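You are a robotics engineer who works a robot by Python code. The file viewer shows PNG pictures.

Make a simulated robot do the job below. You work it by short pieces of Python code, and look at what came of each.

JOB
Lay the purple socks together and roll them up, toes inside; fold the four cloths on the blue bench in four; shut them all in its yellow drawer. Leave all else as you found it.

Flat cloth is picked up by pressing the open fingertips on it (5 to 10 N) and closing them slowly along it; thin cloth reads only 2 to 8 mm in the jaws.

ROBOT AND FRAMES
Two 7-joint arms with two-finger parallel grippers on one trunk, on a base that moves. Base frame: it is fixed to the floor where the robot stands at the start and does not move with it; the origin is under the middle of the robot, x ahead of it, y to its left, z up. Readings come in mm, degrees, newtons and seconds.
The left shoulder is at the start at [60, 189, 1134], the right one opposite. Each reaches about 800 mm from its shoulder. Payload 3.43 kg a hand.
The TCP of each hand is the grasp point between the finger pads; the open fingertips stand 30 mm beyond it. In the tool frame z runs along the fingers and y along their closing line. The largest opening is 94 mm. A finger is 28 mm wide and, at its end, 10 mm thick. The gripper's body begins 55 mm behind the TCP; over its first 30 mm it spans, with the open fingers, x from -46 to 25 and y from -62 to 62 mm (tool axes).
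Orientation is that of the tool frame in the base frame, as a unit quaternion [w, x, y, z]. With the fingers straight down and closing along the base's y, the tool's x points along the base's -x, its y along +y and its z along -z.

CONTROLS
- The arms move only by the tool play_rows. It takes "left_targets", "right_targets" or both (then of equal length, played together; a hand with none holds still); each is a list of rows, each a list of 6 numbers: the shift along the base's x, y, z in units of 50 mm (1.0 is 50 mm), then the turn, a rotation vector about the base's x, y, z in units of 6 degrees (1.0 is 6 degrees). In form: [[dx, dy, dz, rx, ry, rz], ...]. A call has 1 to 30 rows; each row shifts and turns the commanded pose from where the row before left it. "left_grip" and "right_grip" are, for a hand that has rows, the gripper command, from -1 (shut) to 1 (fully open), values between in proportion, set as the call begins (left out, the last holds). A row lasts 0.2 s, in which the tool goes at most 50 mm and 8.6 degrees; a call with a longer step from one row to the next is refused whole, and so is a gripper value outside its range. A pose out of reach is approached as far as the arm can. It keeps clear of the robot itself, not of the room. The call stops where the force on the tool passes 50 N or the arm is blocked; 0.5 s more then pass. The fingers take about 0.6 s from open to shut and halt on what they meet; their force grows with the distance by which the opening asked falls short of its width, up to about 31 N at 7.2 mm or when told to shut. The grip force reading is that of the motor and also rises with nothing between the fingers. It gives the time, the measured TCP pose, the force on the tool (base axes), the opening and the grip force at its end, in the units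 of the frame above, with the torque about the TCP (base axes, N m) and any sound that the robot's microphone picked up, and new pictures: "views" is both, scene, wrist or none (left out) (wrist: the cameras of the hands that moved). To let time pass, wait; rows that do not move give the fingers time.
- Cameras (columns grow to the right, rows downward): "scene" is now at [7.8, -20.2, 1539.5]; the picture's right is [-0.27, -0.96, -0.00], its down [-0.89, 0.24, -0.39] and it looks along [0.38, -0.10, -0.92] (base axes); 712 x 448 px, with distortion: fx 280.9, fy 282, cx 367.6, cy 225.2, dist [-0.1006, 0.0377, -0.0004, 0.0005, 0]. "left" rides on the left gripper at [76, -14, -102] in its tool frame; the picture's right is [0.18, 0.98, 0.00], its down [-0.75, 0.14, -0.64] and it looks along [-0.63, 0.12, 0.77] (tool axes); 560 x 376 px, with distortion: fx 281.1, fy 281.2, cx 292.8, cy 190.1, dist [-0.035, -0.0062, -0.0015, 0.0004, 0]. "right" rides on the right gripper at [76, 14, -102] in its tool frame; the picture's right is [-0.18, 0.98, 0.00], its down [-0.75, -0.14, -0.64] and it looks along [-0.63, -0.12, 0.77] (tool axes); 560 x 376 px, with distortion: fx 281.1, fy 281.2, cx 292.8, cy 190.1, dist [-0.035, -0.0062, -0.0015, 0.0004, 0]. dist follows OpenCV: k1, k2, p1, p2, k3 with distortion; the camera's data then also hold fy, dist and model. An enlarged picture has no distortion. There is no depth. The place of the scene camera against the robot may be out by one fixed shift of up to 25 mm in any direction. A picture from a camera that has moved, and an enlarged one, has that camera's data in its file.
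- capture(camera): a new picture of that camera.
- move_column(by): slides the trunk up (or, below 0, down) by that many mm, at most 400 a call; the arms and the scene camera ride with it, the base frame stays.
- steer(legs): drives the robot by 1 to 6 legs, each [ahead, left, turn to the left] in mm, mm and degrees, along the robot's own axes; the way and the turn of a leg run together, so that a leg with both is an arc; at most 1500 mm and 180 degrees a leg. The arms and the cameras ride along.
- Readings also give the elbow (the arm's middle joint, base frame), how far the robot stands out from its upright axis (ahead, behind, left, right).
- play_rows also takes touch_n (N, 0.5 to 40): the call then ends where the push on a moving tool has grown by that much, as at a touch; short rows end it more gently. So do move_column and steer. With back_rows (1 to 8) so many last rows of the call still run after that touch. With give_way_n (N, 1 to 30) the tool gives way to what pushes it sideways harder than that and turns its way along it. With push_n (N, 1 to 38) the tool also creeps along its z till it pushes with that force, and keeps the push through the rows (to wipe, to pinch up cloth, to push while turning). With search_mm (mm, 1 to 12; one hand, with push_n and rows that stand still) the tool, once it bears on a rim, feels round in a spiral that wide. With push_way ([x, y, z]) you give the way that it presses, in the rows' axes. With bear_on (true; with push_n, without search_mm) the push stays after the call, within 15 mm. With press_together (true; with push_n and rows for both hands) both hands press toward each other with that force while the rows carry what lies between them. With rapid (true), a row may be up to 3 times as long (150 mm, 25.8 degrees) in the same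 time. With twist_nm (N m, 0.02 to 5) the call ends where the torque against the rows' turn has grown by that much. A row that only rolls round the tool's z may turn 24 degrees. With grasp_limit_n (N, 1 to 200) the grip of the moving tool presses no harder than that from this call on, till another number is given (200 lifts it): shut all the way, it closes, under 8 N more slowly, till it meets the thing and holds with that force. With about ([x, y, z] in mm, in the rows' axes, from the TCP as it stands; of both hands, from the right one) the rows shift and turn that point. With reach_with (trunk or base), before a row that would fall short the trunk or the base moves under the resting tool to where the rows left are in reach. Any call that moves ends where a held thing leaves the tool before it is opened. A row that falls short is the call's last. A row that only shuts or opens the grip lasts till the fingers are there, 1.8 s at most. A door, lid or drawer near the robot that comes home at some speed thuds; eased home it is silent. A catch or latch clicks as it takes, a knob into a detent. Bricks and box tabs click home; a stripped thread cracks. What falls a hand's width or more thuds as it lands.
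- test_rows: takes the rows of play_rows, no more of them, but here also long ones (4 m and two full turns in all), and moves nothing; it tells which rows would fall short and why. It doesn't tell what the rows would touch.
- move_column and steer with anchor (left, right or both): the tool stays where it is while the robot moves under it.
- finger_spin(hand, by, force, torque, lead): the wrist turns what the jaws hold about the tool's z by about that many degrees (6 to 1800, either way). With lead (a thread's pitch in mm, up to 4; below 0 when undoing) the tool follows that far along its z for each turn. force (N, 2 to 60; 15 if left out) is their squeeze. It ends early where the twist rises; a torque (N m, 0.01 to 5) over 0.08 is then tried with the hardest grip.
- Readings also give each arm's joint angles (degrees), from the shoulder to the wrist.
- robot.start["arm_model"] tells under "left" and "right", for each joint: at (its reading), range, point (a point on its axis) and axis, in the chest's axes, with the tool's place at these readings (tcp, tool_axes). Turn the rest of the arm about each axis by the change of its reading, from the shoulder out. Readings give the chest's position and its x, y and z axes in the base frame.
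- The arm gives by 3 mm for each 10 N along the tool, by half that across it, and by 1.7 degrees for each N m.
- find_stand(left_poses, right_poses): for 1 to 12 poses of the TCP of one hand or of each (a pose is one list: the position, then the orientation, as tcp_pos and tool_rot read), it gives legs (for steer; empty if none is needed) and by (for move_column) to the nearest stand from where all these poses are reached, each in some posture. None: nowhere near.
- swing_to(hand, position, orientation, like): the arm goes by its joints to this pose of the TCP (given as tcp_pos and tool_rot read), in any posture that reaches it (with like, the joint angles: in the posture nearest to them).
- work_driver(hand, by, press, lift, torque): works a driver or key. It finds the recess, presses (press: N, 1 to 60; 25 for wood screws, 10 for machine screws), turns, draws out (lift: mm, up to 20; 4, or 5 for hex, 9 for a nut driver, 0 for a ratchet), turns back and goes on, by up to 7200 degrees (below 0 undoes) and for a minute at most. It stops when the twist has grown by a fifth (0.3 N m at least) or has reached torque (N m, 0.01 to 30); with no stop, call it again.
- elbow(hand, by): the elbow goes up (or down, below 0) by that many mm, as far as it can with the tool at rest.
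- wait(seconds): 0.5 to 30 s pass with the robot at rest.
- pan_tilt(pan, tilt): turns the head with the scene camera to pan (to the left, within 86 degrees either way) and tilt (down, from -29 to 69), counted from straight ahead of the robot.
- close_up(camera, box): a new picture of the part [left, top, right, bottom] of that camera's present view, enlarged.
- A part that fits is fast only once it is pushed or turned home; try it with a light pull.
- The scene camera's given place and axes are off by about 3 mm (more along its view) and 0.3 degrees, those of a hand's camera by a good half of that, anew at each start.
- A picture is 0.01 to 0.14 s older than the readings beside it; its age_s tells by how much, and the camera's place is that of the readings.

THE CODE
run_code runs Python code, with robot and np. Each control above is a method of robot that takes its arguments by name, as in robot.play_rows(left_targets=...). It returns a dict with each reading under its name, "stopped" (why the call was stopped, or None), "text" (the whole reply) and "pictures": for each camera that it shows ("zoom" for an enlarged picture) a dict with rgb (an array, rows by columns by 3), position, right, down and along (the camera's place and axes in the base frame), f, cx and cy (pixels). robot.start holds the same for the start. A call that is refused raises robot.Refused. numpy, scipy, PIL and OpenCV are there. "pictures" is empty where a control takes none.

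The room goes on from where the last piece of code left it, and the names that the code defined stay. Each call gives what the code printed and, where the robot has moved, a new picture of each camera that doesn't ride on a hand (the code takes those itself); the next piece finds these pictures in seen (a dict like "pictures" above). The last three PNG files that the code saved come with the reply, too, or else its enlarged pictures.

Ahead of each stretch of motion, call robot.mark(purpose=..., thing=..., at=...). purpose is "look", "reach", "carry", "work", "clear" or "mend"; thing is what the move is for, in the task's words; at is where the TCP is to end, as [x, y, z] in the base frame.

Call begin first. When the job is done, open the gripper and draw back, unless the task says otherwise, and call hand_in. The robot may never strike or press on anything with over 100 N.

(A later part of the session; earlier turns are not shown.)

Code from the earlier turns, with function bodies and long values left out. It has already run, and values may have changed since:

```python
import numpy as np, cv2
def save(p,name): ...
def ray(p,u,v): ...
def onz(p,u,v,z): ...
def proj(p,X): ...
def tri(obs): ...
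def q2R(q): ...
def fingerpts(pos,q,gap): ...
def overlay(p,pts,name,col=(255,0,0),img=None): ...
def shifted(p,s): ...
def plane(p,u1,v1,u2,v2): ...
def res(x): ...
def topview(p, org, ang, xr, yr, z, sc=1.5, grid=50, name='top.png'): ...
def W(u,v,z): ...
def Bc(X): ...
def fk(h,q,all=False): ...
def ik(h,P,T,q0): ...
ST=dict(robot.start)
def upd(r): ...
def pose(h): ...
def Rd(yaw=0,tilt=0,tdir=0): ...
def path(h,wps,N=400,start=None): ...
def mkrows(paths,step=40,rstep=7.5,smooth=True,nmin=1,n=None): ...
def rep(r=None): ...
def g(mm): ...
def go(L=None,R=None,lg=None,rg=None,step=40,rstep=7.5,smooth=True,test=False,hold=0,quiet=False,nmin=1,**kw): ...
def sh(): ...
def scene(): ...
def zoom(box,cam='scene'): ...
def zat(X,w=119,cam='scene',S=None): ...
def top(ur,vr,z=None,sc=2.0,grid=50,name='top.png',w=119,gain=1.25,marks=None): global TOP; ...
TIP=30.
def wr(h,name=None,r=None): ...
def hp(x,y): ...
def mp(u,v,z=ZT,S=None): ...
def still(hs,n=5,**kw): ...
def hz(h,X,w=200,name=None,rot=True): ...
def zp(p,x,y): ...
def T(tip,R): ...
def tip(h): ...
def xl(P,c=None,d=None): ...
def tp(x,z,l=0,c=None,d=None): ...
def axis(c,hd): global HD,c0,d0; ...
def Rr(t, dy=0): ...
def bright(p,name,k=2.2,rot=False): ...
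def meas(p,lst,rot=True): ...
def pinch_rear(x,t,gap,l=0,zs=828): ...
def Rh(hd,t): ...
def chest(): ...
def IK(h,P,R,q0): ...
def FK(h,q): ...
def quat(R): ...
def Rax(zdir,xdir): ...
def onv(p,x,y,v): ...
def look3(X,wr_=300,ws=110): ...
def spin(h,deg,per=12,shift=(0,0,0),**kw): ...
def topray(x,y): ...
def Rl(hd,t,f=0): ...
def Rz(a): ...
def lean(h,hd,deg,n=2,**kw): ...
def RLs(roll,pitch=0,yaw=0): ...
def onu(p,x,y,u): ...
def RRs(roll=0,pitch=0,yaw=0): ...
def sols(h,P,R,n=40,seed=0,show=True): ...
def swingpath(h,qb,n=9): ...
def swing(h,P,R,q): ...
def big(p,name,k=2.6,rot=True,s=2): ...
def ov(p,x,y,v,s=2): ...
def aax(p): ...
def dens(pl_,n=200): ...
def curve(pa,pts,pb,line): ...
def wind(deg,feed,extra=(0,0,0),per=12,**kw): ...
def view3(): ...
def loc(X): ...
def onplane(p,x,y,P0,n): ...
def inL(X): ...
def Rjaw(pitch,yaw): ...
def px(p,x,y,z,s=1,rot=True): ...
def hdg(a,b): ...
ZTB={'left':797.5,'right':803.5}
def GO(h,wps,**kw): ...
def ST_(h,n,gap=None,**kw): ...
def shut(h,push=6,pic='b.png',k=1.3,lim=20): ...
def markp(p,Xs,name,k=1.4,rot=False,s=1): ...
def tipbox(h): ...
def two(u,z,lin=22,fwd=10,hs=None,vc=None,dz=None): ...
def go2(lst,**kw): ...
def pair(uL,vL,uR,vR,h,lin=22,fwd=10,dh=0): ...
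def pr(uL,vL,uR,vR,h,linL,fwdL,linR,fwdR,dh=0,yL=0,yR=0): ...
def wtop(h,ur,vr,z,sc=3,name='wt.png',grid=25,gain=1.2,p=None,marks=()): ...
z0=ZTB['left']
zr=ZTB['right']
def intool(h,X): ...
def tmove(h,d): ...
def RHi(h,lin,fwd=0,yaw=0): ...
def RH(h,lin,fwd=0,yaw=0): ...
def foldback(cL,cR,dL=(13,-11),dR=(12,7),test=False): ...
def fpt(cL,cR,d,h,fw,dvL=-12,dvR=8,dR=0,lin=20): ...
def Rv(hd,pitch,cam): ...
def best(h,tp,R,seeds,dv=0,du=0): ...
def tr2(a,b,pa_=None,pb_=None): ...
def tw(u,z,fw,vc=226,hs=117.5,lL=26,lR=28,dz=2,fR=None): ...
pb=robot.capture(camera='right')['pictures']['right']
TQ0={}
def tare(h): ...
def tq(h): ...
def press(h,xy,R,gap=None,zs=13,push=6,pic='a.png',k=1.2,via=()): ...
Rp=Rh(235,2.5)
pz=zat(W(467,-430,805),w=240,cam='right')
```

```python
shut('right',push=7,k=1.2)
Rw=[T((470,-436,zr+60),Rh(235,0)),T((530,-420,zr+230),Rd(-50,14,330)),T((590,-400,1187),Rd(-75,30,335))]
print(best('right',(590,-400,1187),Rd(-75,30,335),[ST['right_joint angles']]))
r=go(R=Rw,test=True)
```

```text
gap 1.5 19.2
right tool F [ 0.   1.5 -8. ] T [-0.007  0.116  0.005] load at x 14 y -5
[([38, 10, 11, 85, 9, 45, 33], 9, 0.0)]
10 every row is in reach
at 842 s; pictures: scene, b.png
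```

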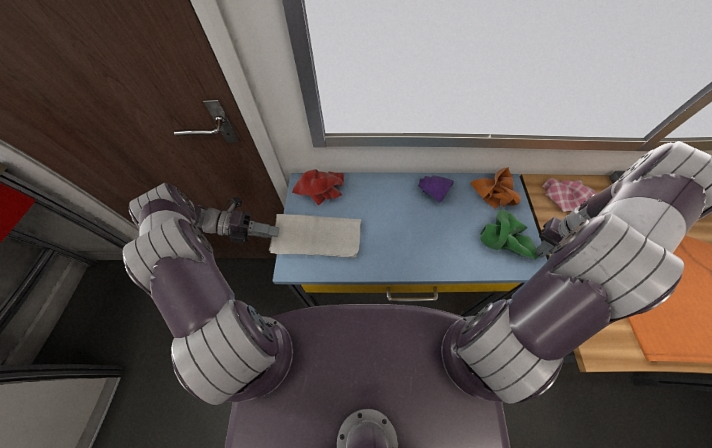

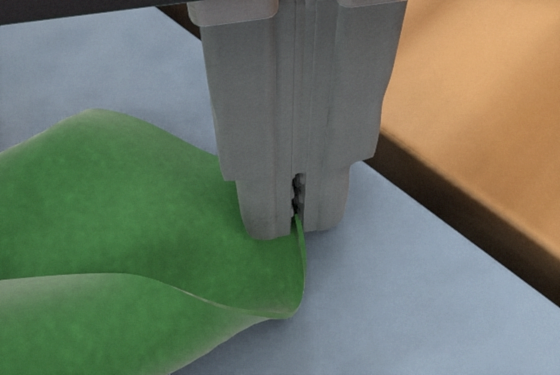

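```python
UP=423
def Lp(u,v,h,p,hd=270): return T((u,v,z0+h),Rv(hd,p,1))
Lw=[Lp(533,333,22,24,268),Lp(530,305,125,50),Lp(505,215,245,72),Lp(450,80,272,82)]
Rw=[T((468,-437,zr+25),Rh(235,0)),T((490,-425,zr+130),Rd(-42,6,330)),T((530,-425,zr+280),Rd(-58,18,332)),T((575,-430,1205),Rd(-75,32,330))]
Lw2=[Lp(UP,-20,240,85),Lp(UP,-110,215,82),Lp(UP,-230,195,75),Lp(UP,-310,155,66),Lp(UP,-372,118,58)]
Lw3=[Lp(UP,-204-115,112,56),Lp(UP,-204-68,65,50),Lp(UP,-204-19,17,45)]
r=go(L=Lw,R=Rw,test=True)
r=go(L=Lw+Lw2+Lw3,R=Rw+[Rw[-1]]*8,test=True)
q=ST['left_joint angles']
for w in Lw+Lw2+Lw3:
    q,e=IK('left',*w,np.array(q,float));print(q.round(0),round(e,1))
```

```text
12 left hand would fall short: row 12 (row 12: joint 3, 5 at its end (1 is at the shoulder); short by 45.0 mm and 4.0 degrees; another posture of the arm reaches the last pose; with reach_with the robot looks for a place from which the rows are in reach)
29 left hand would fall short: row 12, 13, 14, 15 (row 12: joint 3, 5 at its end (1 is at the shoulder); short by 41.0 mm and 4.0 degrees; another posture of the arm reaches the last pose; with reach_with the robot looks for a place from which the rows are in reach)
[  39.   71.   24.   58. -136.  -85.  -69.] 0.0
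[  29.   32.   28.   91. -139.  -59.  -60.] 0.0
[   5.    3.   21.  109. -157.  -51.  -20.] 0.0
[ -26.   14.  -12.  130. -164.  -45.   15.] 22.8
[ -43.   24.  -12.  124. -164.  -40.   31.] 37.1
[ -51.   36.  -12.  110. -164.  -40.   40.] 29.4
[ -59.   51.  -12.   87. -164.  -42.   48.] 17.3
[ -63.   64.  -13.   71. -162.  -38.   51.] 0.0
[ -64.   77.  -14.   56. -156.  -34.   47.] 0.0
[ -61.   62.   -5.   77. -134.  -21.   21.] 0.0
[-57.  41.  43.  60. -92. -20. -23.] 0.0
[-53.  35.  67.  49. -71. -27. -49.] 0.0
at 842 s; pictures: scene
```

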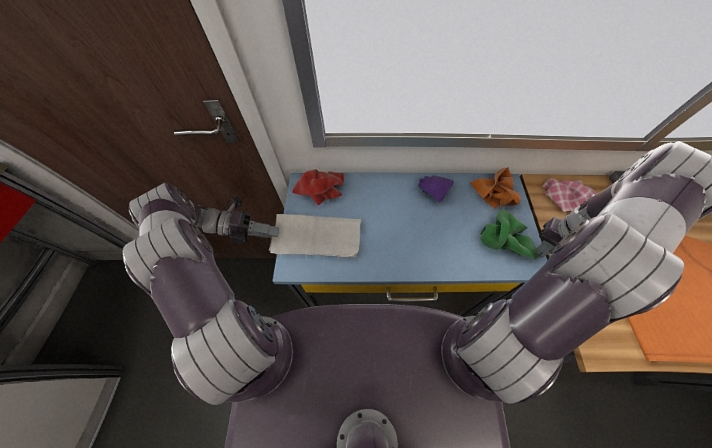

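```python
Lw=[Lp(533,333,22,24,268),Lp(530,305,125,42),Lp(505,215,245,52),Lp(450,80,272,55)]
Lw2=[Lp(UP,-20,240,55),Lp(UP,-110,215,55),Lp(UP,-230,195,55),Lp(UP,-310,155,55),Lp(UP,-372,118,53)]
r=go(L=Lw+Lw2+Lw3,R=Rw+[Rw[-1]]*8,test=True)
q=ST['left_joint angles']
for w in Lw+Lw2+Lw3:
    q,e=IK('left',*w,np.array(q,float));print(q.round(0),round(e,1))
```

```text
29 every row is in reach
[  39.   71.   24.   58. -136.  -85.  -69.] 0.0
[  32.   37.   28.   87. -137.  -66.  -64.] 0.0
[  17.    8.   24.  107. -138.  -61.  -45.] 0.0
[ -10.   -5.   23.  120. -131.  -48.  -26.] 0.0
[ -31.   -2.   27.  118. -118.  -34.  -21.] 0.0
[ -44.   10.   26.  107. -113.  -26.  -15.] 0.0
[ -56.   31.   16.   90. -124.  -23.    7.] 0.0
[ -61.   50.    8.   73. -136.  -24.   24.] 0.0
[ -64.   67.    2.   56. -143.  -26.   35.] 0.0
[ -61.   56.    9.   68. -136.  -22.   24.] 0.0
[ -57.   37.   53.   50. -102.  -21.  -13.] 0.0
[-53.  32.  80.  34. -82. -26. -37.] 0.0
at 842 s; pictures: scene
```

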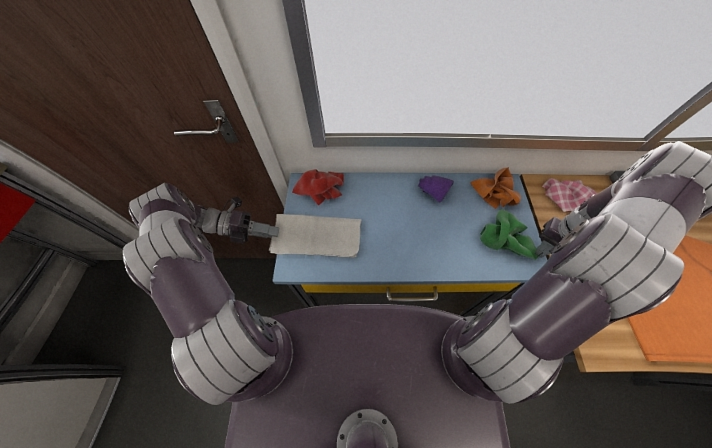

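```python
robot.mark(purpose="carry",thing="white cloth (strip) and green cloth",at=Lw[-1][0].tolist())
go(L=Lw,R=Rw,step=28,hold=1)
big(zat(W(450,70,950),w=170),'a.png',1.2,False,2);wr('left');wr('right');
```

```text
left: uvz [ 449.5   96.4 1093.4] z[ 0.   -0.57 -0.82] y[ 0.   -0.82  0.57] F [-0.4  0.  -0.7] gap 2.9 gf 18.4 q [-10, -6, 23, 121, -131, -48, -26]
right: uvz [ 561.1 -421.9 1226.4] z[ 0.46 -0.27 -0.85] y[0.87 0.31 0.37] F [ 0.5  0.8 -2. ] gap 1.3 gf 19.1 q [41, 7, 14, 83, 8, 45, 30]
t 846.1 stopped None
["left joints allow a turn about the tool's z of: [150.0, -200.0]", "right joints allow a turn about the tool's z of: [140.0, -200.0]"]
at 849 s; pictures: scene, a.png, left.png, right.png
```

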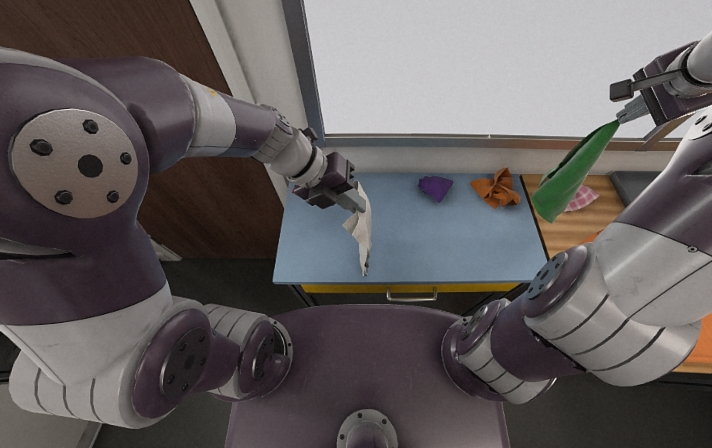

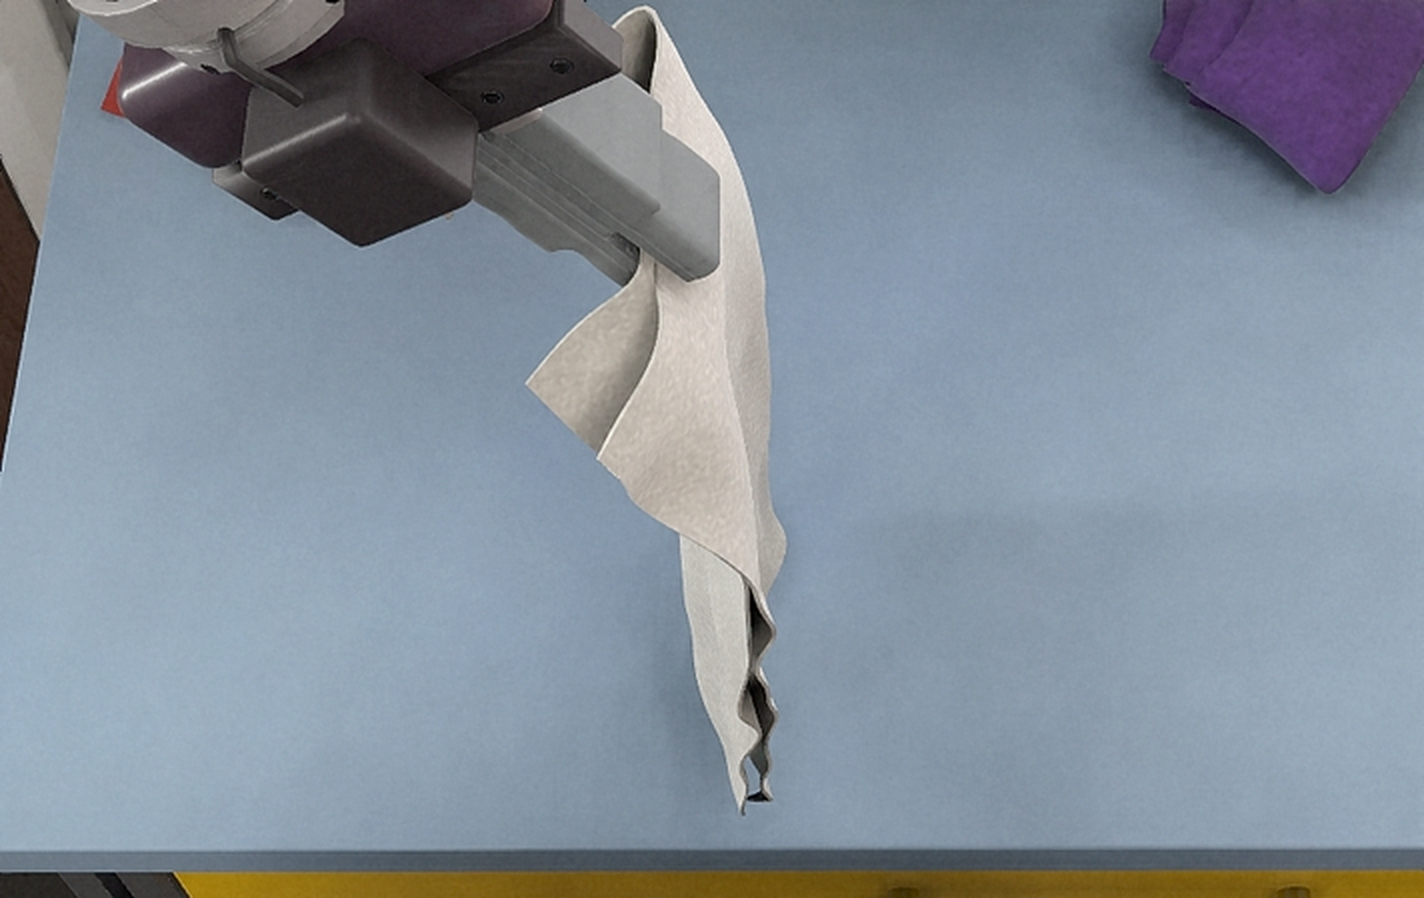

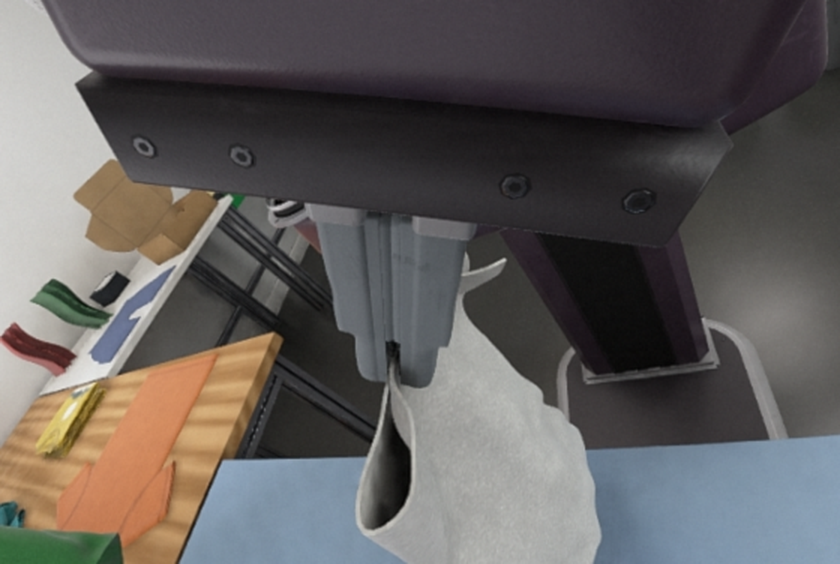

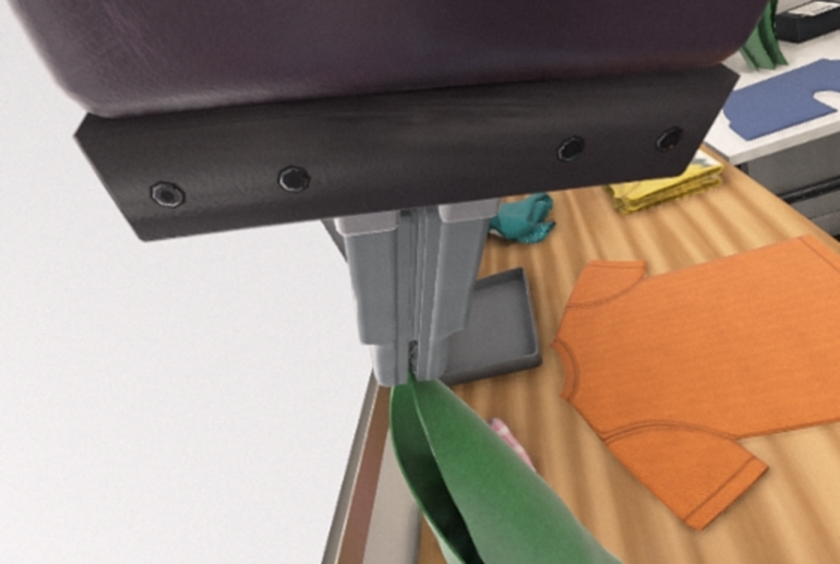

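```python
robot.mark(purpose="work",thing="white cloth (second fold)",at=Lp(UP,-300,160,55)[0].tolist())
go(L=[Lp(438,-10,240,55),Lp(428,-110,212,55),Lp(425,-220,188,55),Lp(UP,-290,150,55)],step=25)
top((330,600),(-400,20),sc=2.4);wr('left');
```

```text
left: uvz [ 423.3 -273.2  971.7] z[ 0.   -0.58 -0.82] y[-0.   -0.82  0.58] F [-0.5  0.  -0.9] gap 2.9 gf 18.7 q [-60, 46, 11, 80, -126, -21, 12]
right: uvz [ 561.  -422.1 1226.8] z[ 0.46 -0.27 -0.85] y[0.87 0.31 0.37] F [ 0.1  0.7 -1.7] gap 1.3 gf 18.5 q [41, 7, 14, 83, 8, 45, 30]
t 853.0 stopped None
["left joints allow a turn about the tool's z of: [200.0, -160.0]"]
at 855 s; pictures: scene, top.png, left.png
```

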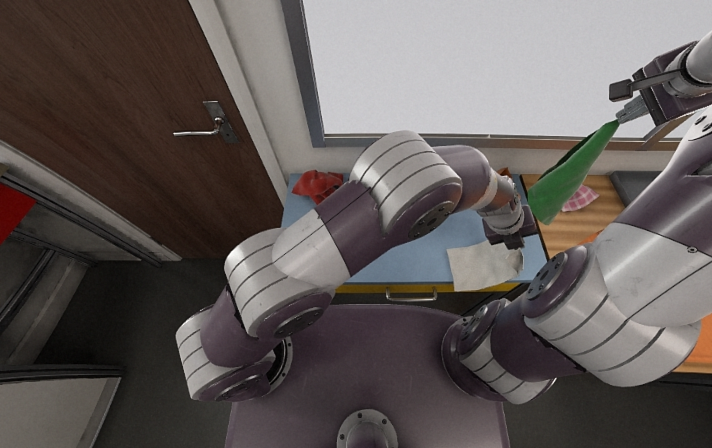

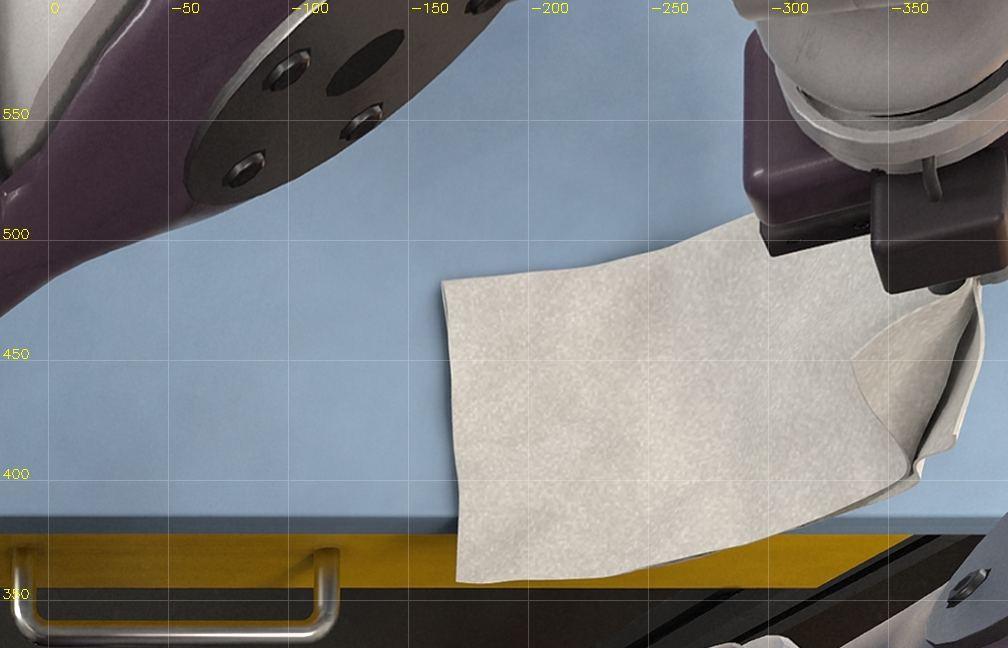

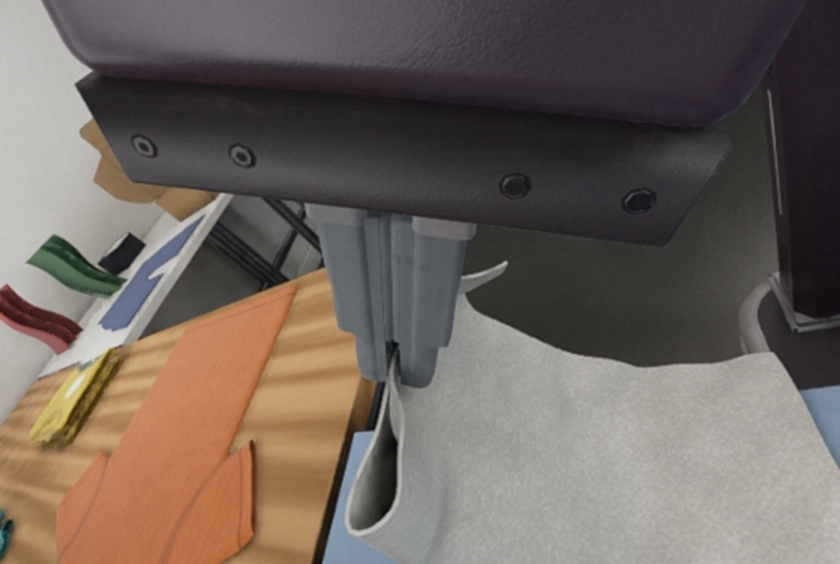

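```python
go(L=[Lp(426,-372,118,53)],step=22)
top((330,600),(-460,-100),sc=2.4);wr('left');
```

```text
left: uvz [ 426.5 -353.2  939.6] z[-0.  -0.6 -0.8] y[ 0.  -0.8  0.6] F [-0.3 -0.1 -0.7] gap 2.9 gf 18.4 q [-63, 67, 0, 59, -141, -26, 32]
right: uvz [ 561.1 -422.3 1226.7] z[ 0.46 -0.27 -0.85] y[0.87 0.31 0.37] F [ 0.3  0.3 -1.6] gap 1.3 gf 19.8 q [41, 7, 14, 83, 8, 45, 30]
t 856.1 stopped None
["left joints allow a turn about the tool's z of: [210.0, -140.0]"]
at 857 s; pictures: scene, top.png, left.png
```

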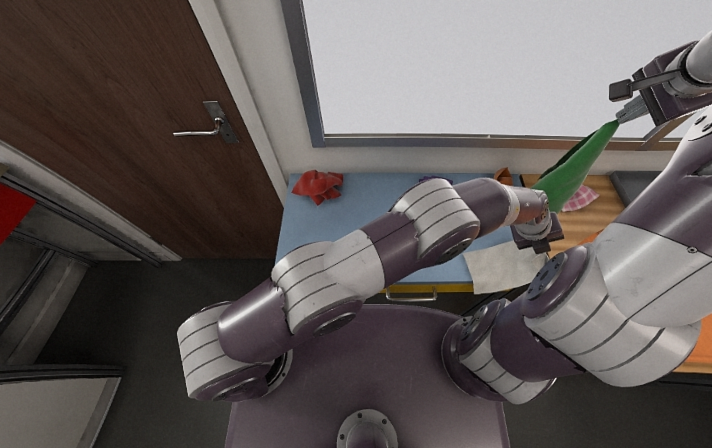

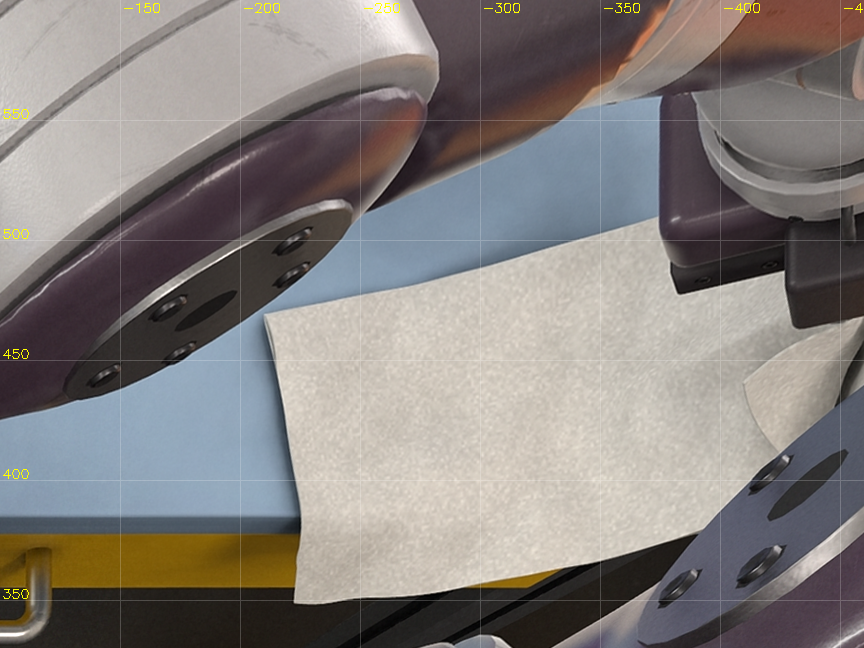

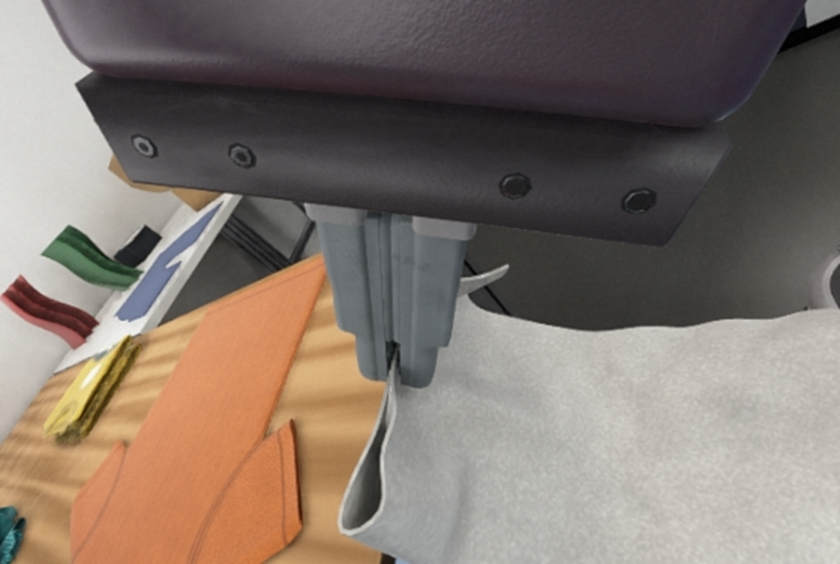

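```python
robot.mark(purpose="mend",thing="white cloth (lay the strip square)",at=Lp(429,-335,118,53)[0].tolist())
go(L=[Lp(436,-300,165,55),Lp(440,-245,216,55)],step=25,quiet=True)
top((330,600),(-460,-100),sc=1.6,name='a.png')
go(L=[Lp(432,-275,185,55),Lp(429,-345,118,53)],step=22)
top((330,600),(-460,-100),sc=2.4);wr('left');
```

```text
left: uvz [ 428.7 -326.3  940. ] z[-0.  -0.6 -0.8] y[-0.01 -0.8   0.6 ] F [-0.7 -0.1 -0.8] gap 2.9 gf 19.2 q [-62, 60, 5, 66, -131, -22, 20]
right: uvz [ 561.  -422.7 1226.7] z[ 0.46 -0.27 -0.85] y[0.87 0.31 0.37] F [ 0.7  0.8 -1.4] gap 1.3 gf 19.0 q [41, 7, 14, 83, 8, 45, 30]
t 862.0 stopped None
["left joints allow a turn about the tool's z of: [210.0, -150.0]"]
at 862 s; pictures: scene, a.png, top.png, left.png
```

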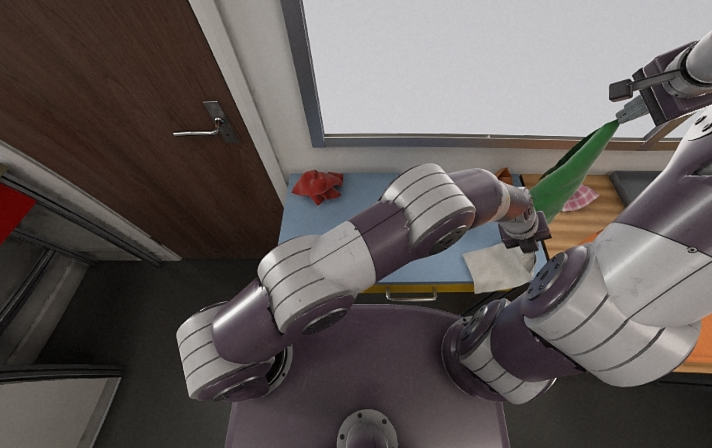

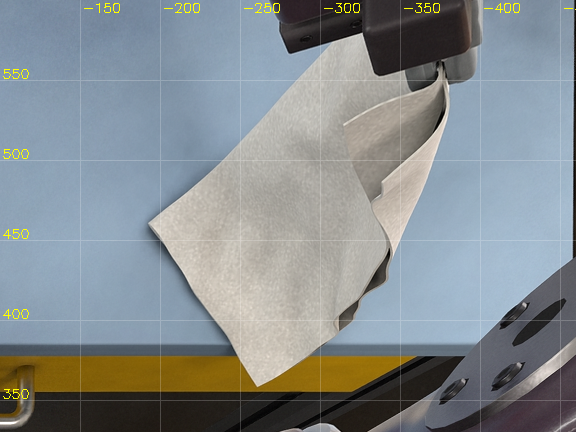

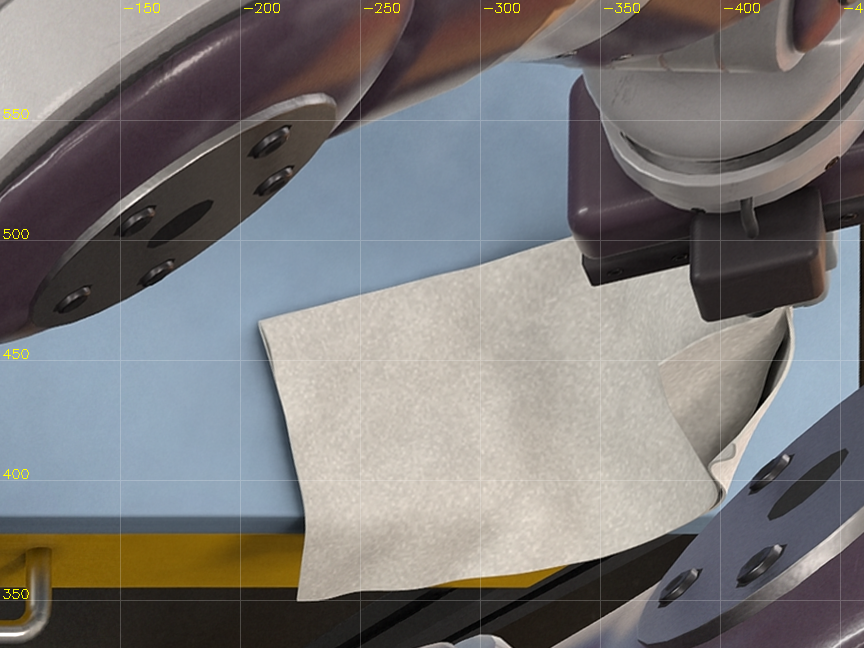

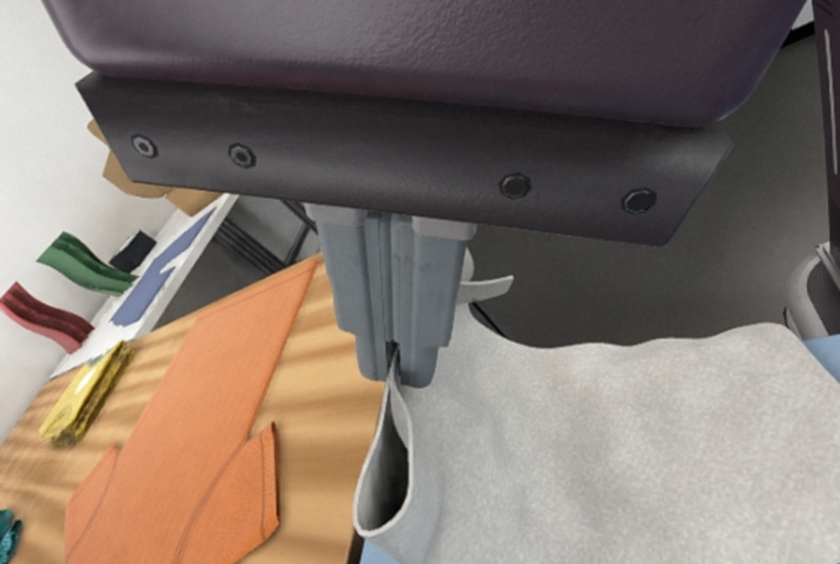

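```python
UP=463
Lw=[Lp(445,-270,200,55),Lp(458,-160,268,55),Lp(UP,-130,250,55),Lp(UP,-170,222,55),Lp(UP,-255,185,55),Lp(UP,-348,120,52)]
Re=T((595,-465,1205),Rd(-75,35,328))
r=go(L=Lw,R=[Re]*6,test=True)
if 'every row' in r['text']:
    robot.mark(purpose="mend",thing="white cloth (lay the strip square)",at=Lw[-1][0].tolist())
    go(L=Lw[:3],R=[Re]*3,step=28,quiet=True)
    go(L=Lw[3:],step=22)
    top((350,620),(-460,-100),sc=2.4);wr('left');
```

```text
14 every row is in reach
left: uvz [ 462.5 -329.6  940.3] z[-0.   -0.62 -0.79] y[ 0.01 -0.79  0.62] F [-0.5  0.  -0.7] gap 2.9 gf 19.2 q [-58, 64, 2, 60, -134, -27, 22]
right: uvz [ 579.6 -454.8 1230.4] z[ 0.48 -0.31 -0.82] y[0.86 0.32 0.39] F [ 0.1  1.3 -1.9] gap 1.3 gf 19.1 q [42, 12, 13, 77, 8, 43, 29]
t 868.5 stopped None
["left joints allow a turn about the tool's z of: [210.0, -150.0]"]
at 869 s; pictures: scene, top.png, left.png
```

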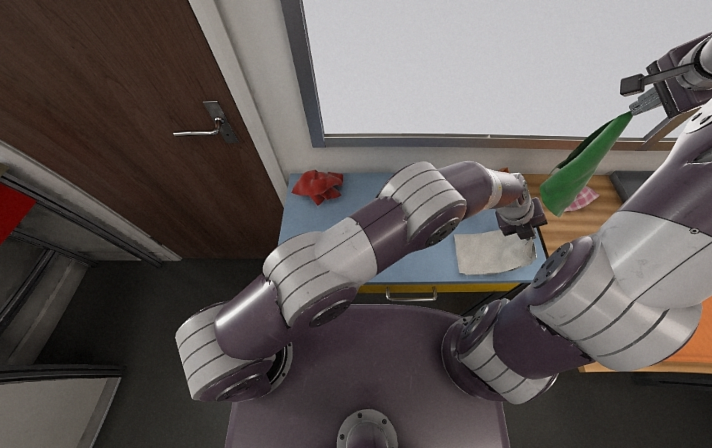

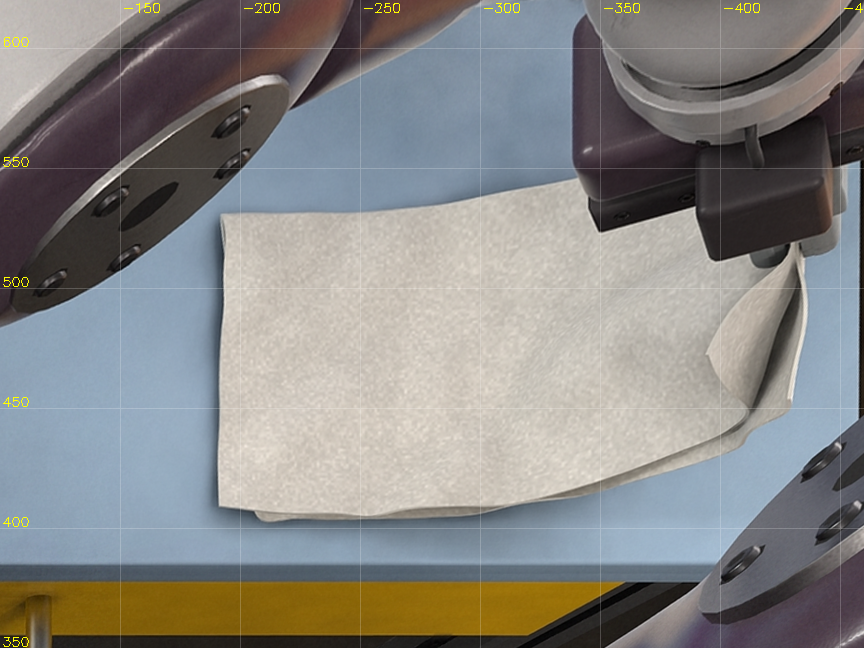

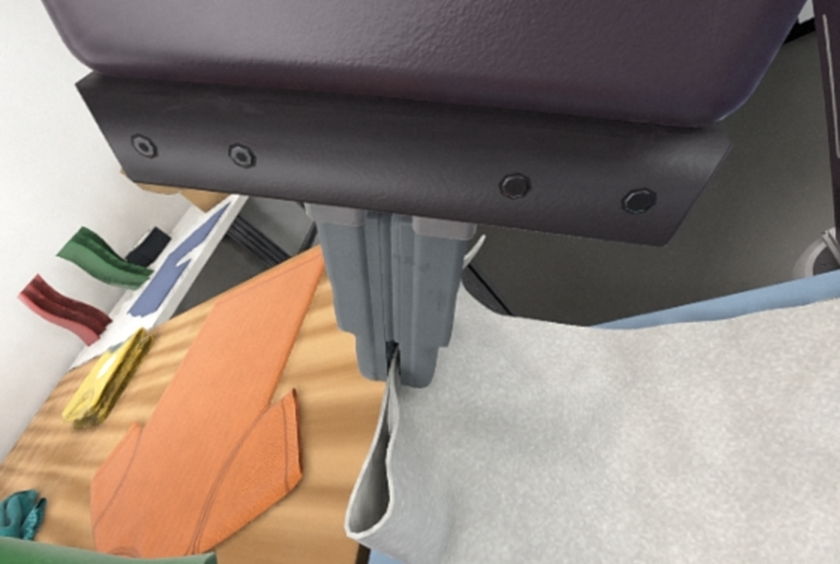

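```python
big(zat(W(415,-205,800),w=40),'a.png',1.2,False,2)
big(zat(W(430,-205,800),w=130,cam='left'),'b.png',1.2,True,2)
```

```text
at 869 s; pictures: a.png, b.png
```

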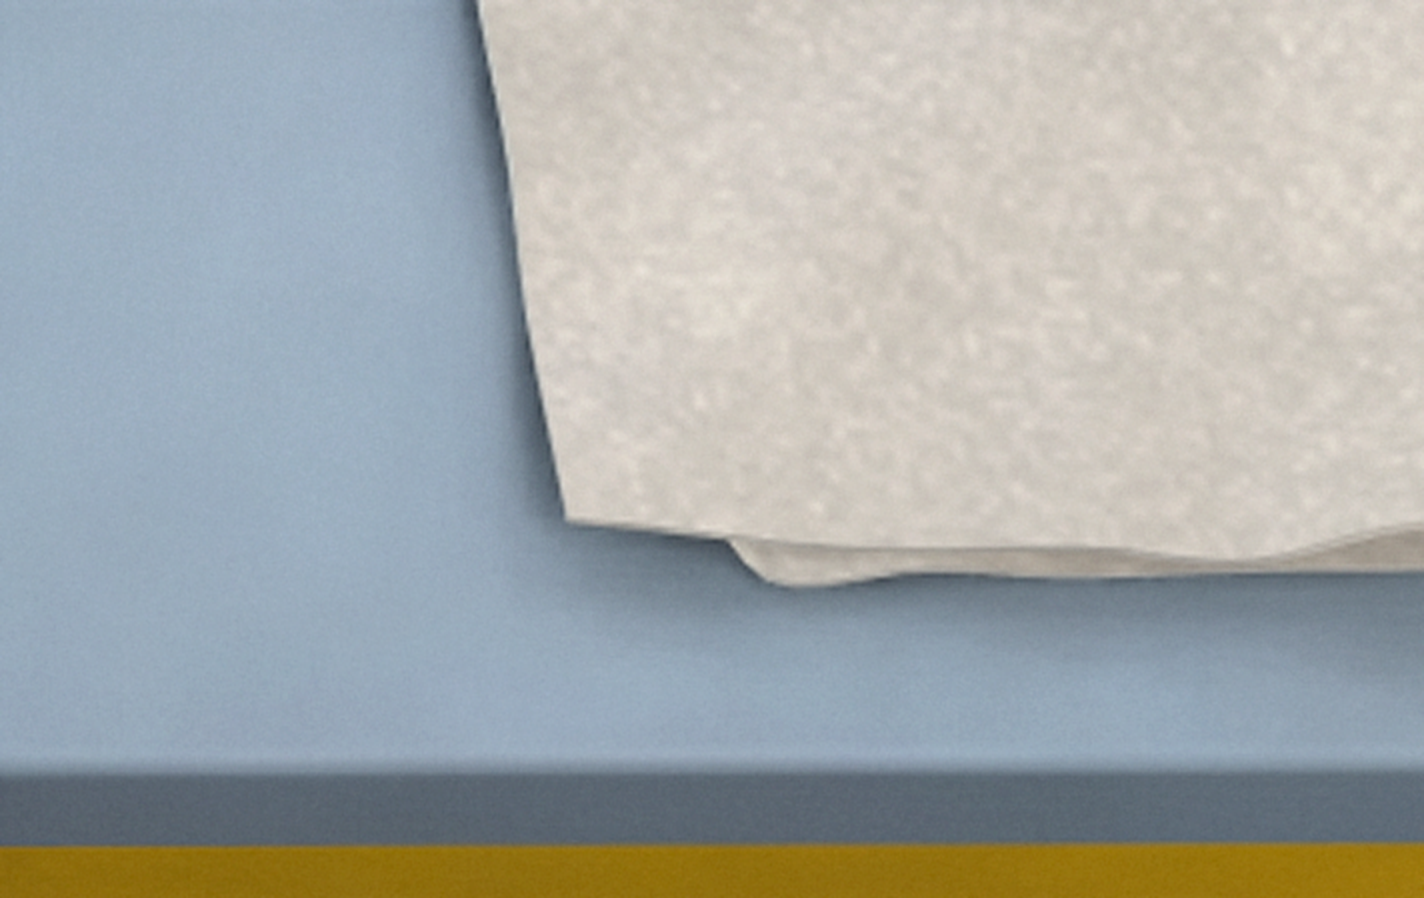

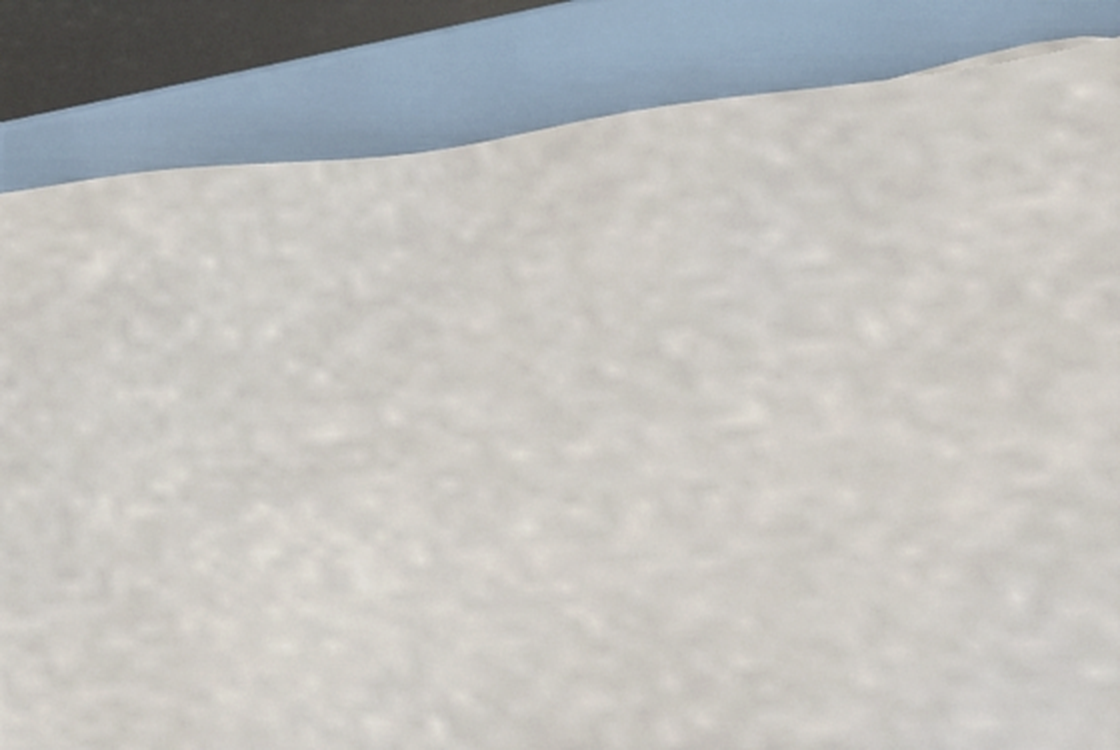

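```python
l=[Lp(UP,-392,115,46)]
r=go(L=l,test=True)
if 'every row' in r['text']:
    robot.mark(purpose="work",thing="white cloth (second fold)",at=l[-1][0].tolist())
    go(L=l,step=15)
    top((350,620),(-460,-100),sc=2.4);big(zat(W(415,-240,800),w=50),'a.png',1.2,False,1)
```

```text
2 every row is in reach
left: uvz [ 463.7 -371.   934. ] z[-0.   -0.7  -0.72] y[-0.   -0.72  0.7 ] F [-0.4 -0.1 -0.5] gap 2.9 gf 18.7 q [-60, 73, 0, 49, -129, -27, 20]
right: uvz [ 579.4 -454.7 1230.5] z[ 0.48 -0.31 -0.82] y[0.86 0.32 0.39] F [ 0.2  1.1 -1.7] gap 1.3 gf 18.9 q [42, 12, 13, 77, 8, 43, 29]
t 870.4 stopped None
["left joints allow a turn about the tool's z of: [210.0, -150.0]"]
at 872 s; pictures: scene, top.png, a.png
```

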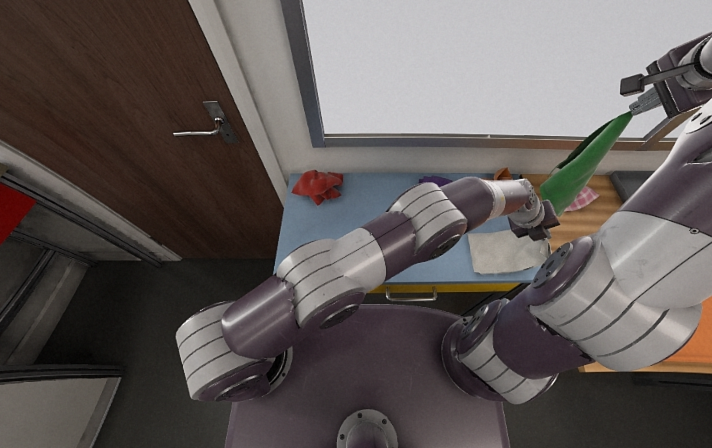

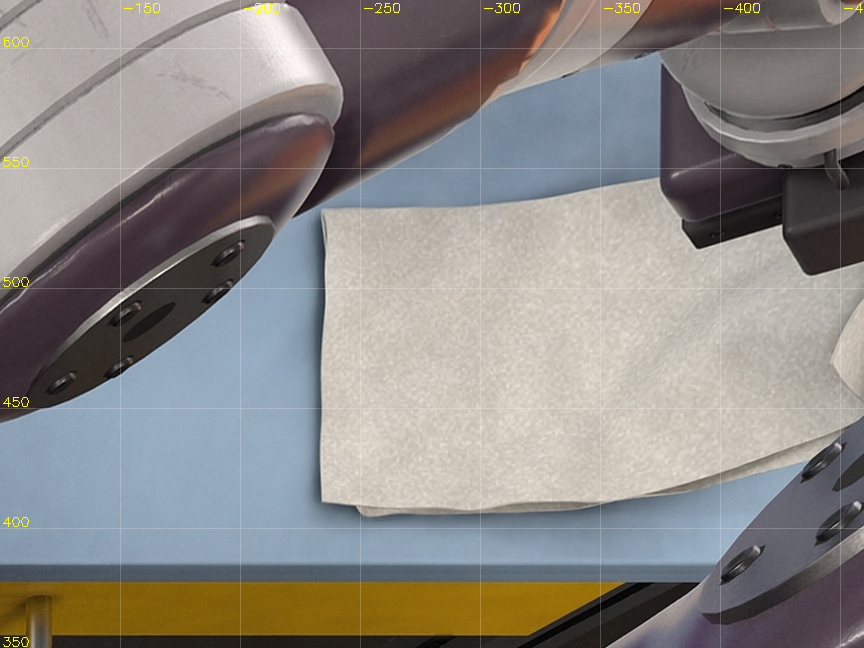

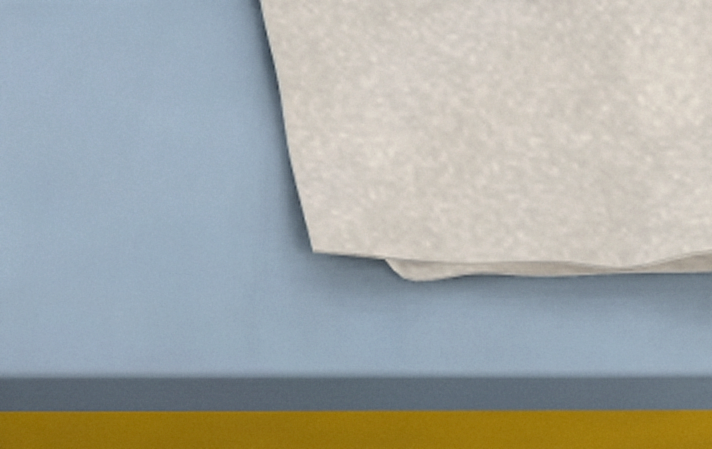

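```python
v0=-234
l=[Lp(464,v0-114,110,50),Lp(465,v0-67,63,48),Lp(466,v0-21,18,42)]
r=go(L=l,test=True)
if 'every row' in r['text']:
    robot.mark(purpose="work",thing="white cloth (second fold)",at=l[-1][0].tolist())
    go(L=l,step=20)
    top((350,620),(-460,-100),sc=2.4);big(robot.capture(camera='left')['pictures']['left'],'b.png',1.15,True,2)
```

```text
5 every row is in reach
left: uvz [ 466.  -232.3  836.5] z[ 0.   -0.74 -0.67] y[-0.   -0.67  0.74] F [-0.7 -0.2 -0.7] gap 2.9 gf 18.3 q [-50, 50, 46, 54, -72, -30, -50]
right: uvz [ 579.5 -454.5 1230.6] z[ 0.48 -0.31 -0.82] y[0.86 0.32 0.39] F [ 0.2  0.8 -1.6] gap 1.3 gf 18.9 q [42, 12, 13, 77, 8, 43, 29]
t 873.8 stopped None
["left joints allow a turn about the tool's z of: [160.0, -230.0]"]
at 874 s; pictures: scene, top.png, b.png
```

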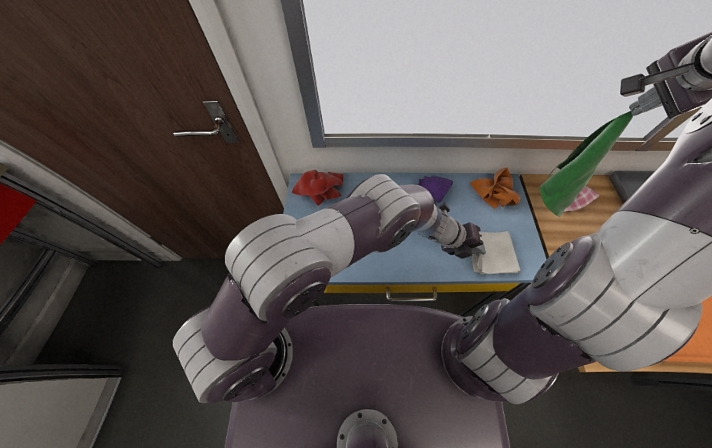

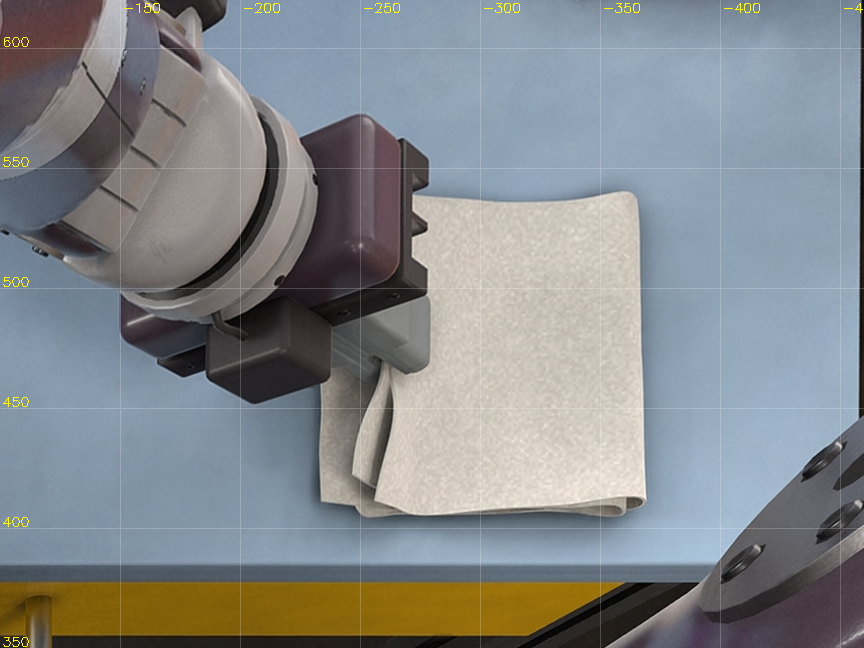

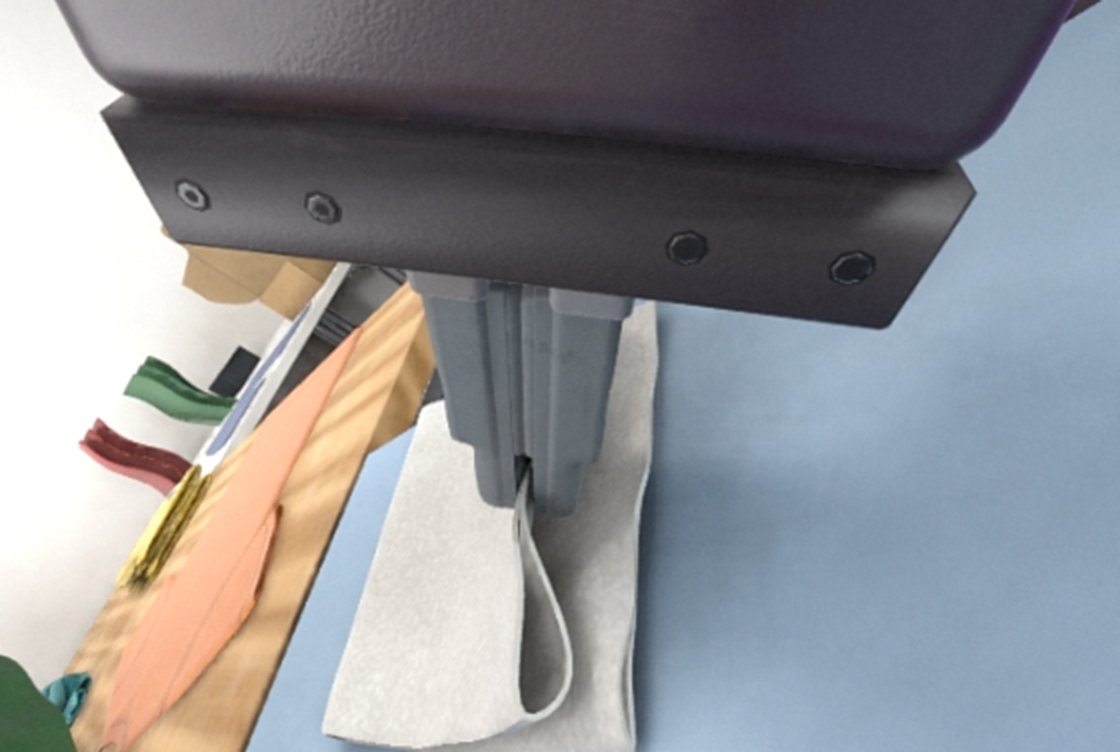

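```python
robot.mark(purpose="clear",thing="white cloth",at=Lp(466,-170,70,50)[0].tolist())
go(L=[Lp(466,v0-17,19,42)],step=6,quiet=True)
go(L=[Lp(466,v0-15,23,42)],lg=20,step=2,quiet=True)
go(L=[Lp(466,v0+12,28,42),Lp(466,v0+70,70,46)],step=20)
top((350,620),(-460,-100),sc=2.4);big(robot.capture(camera='left')['pictures']['left'],'b.png',1.15,True,2)
```

```text
left: uvz [ 466.4 -143.3  888.6] z[ 0.   -0.69 -0.72] y[ 0.   -0.72  0.69] F [-0.4 -0.1 -0.9] gap 19.8 gf 0.1 q [-42, 29, 53, 73, -77, -31, -53]
right: uvz [ 579.9 -455.  1230.1] z[ 0.48 -0.31 -0.82] y[0.86 0.32 0.39] F [ 1.   0.8 -1.5] gap 1.3 gf 18.5 q [42, 12, 13, 77, 8, 43, 29]
t 877.6 stopped None
["left joints allow a turn about the tool's z of: [150.0, -240.0]"]
at 878 s; pictures: scene, top.png, b.png
```

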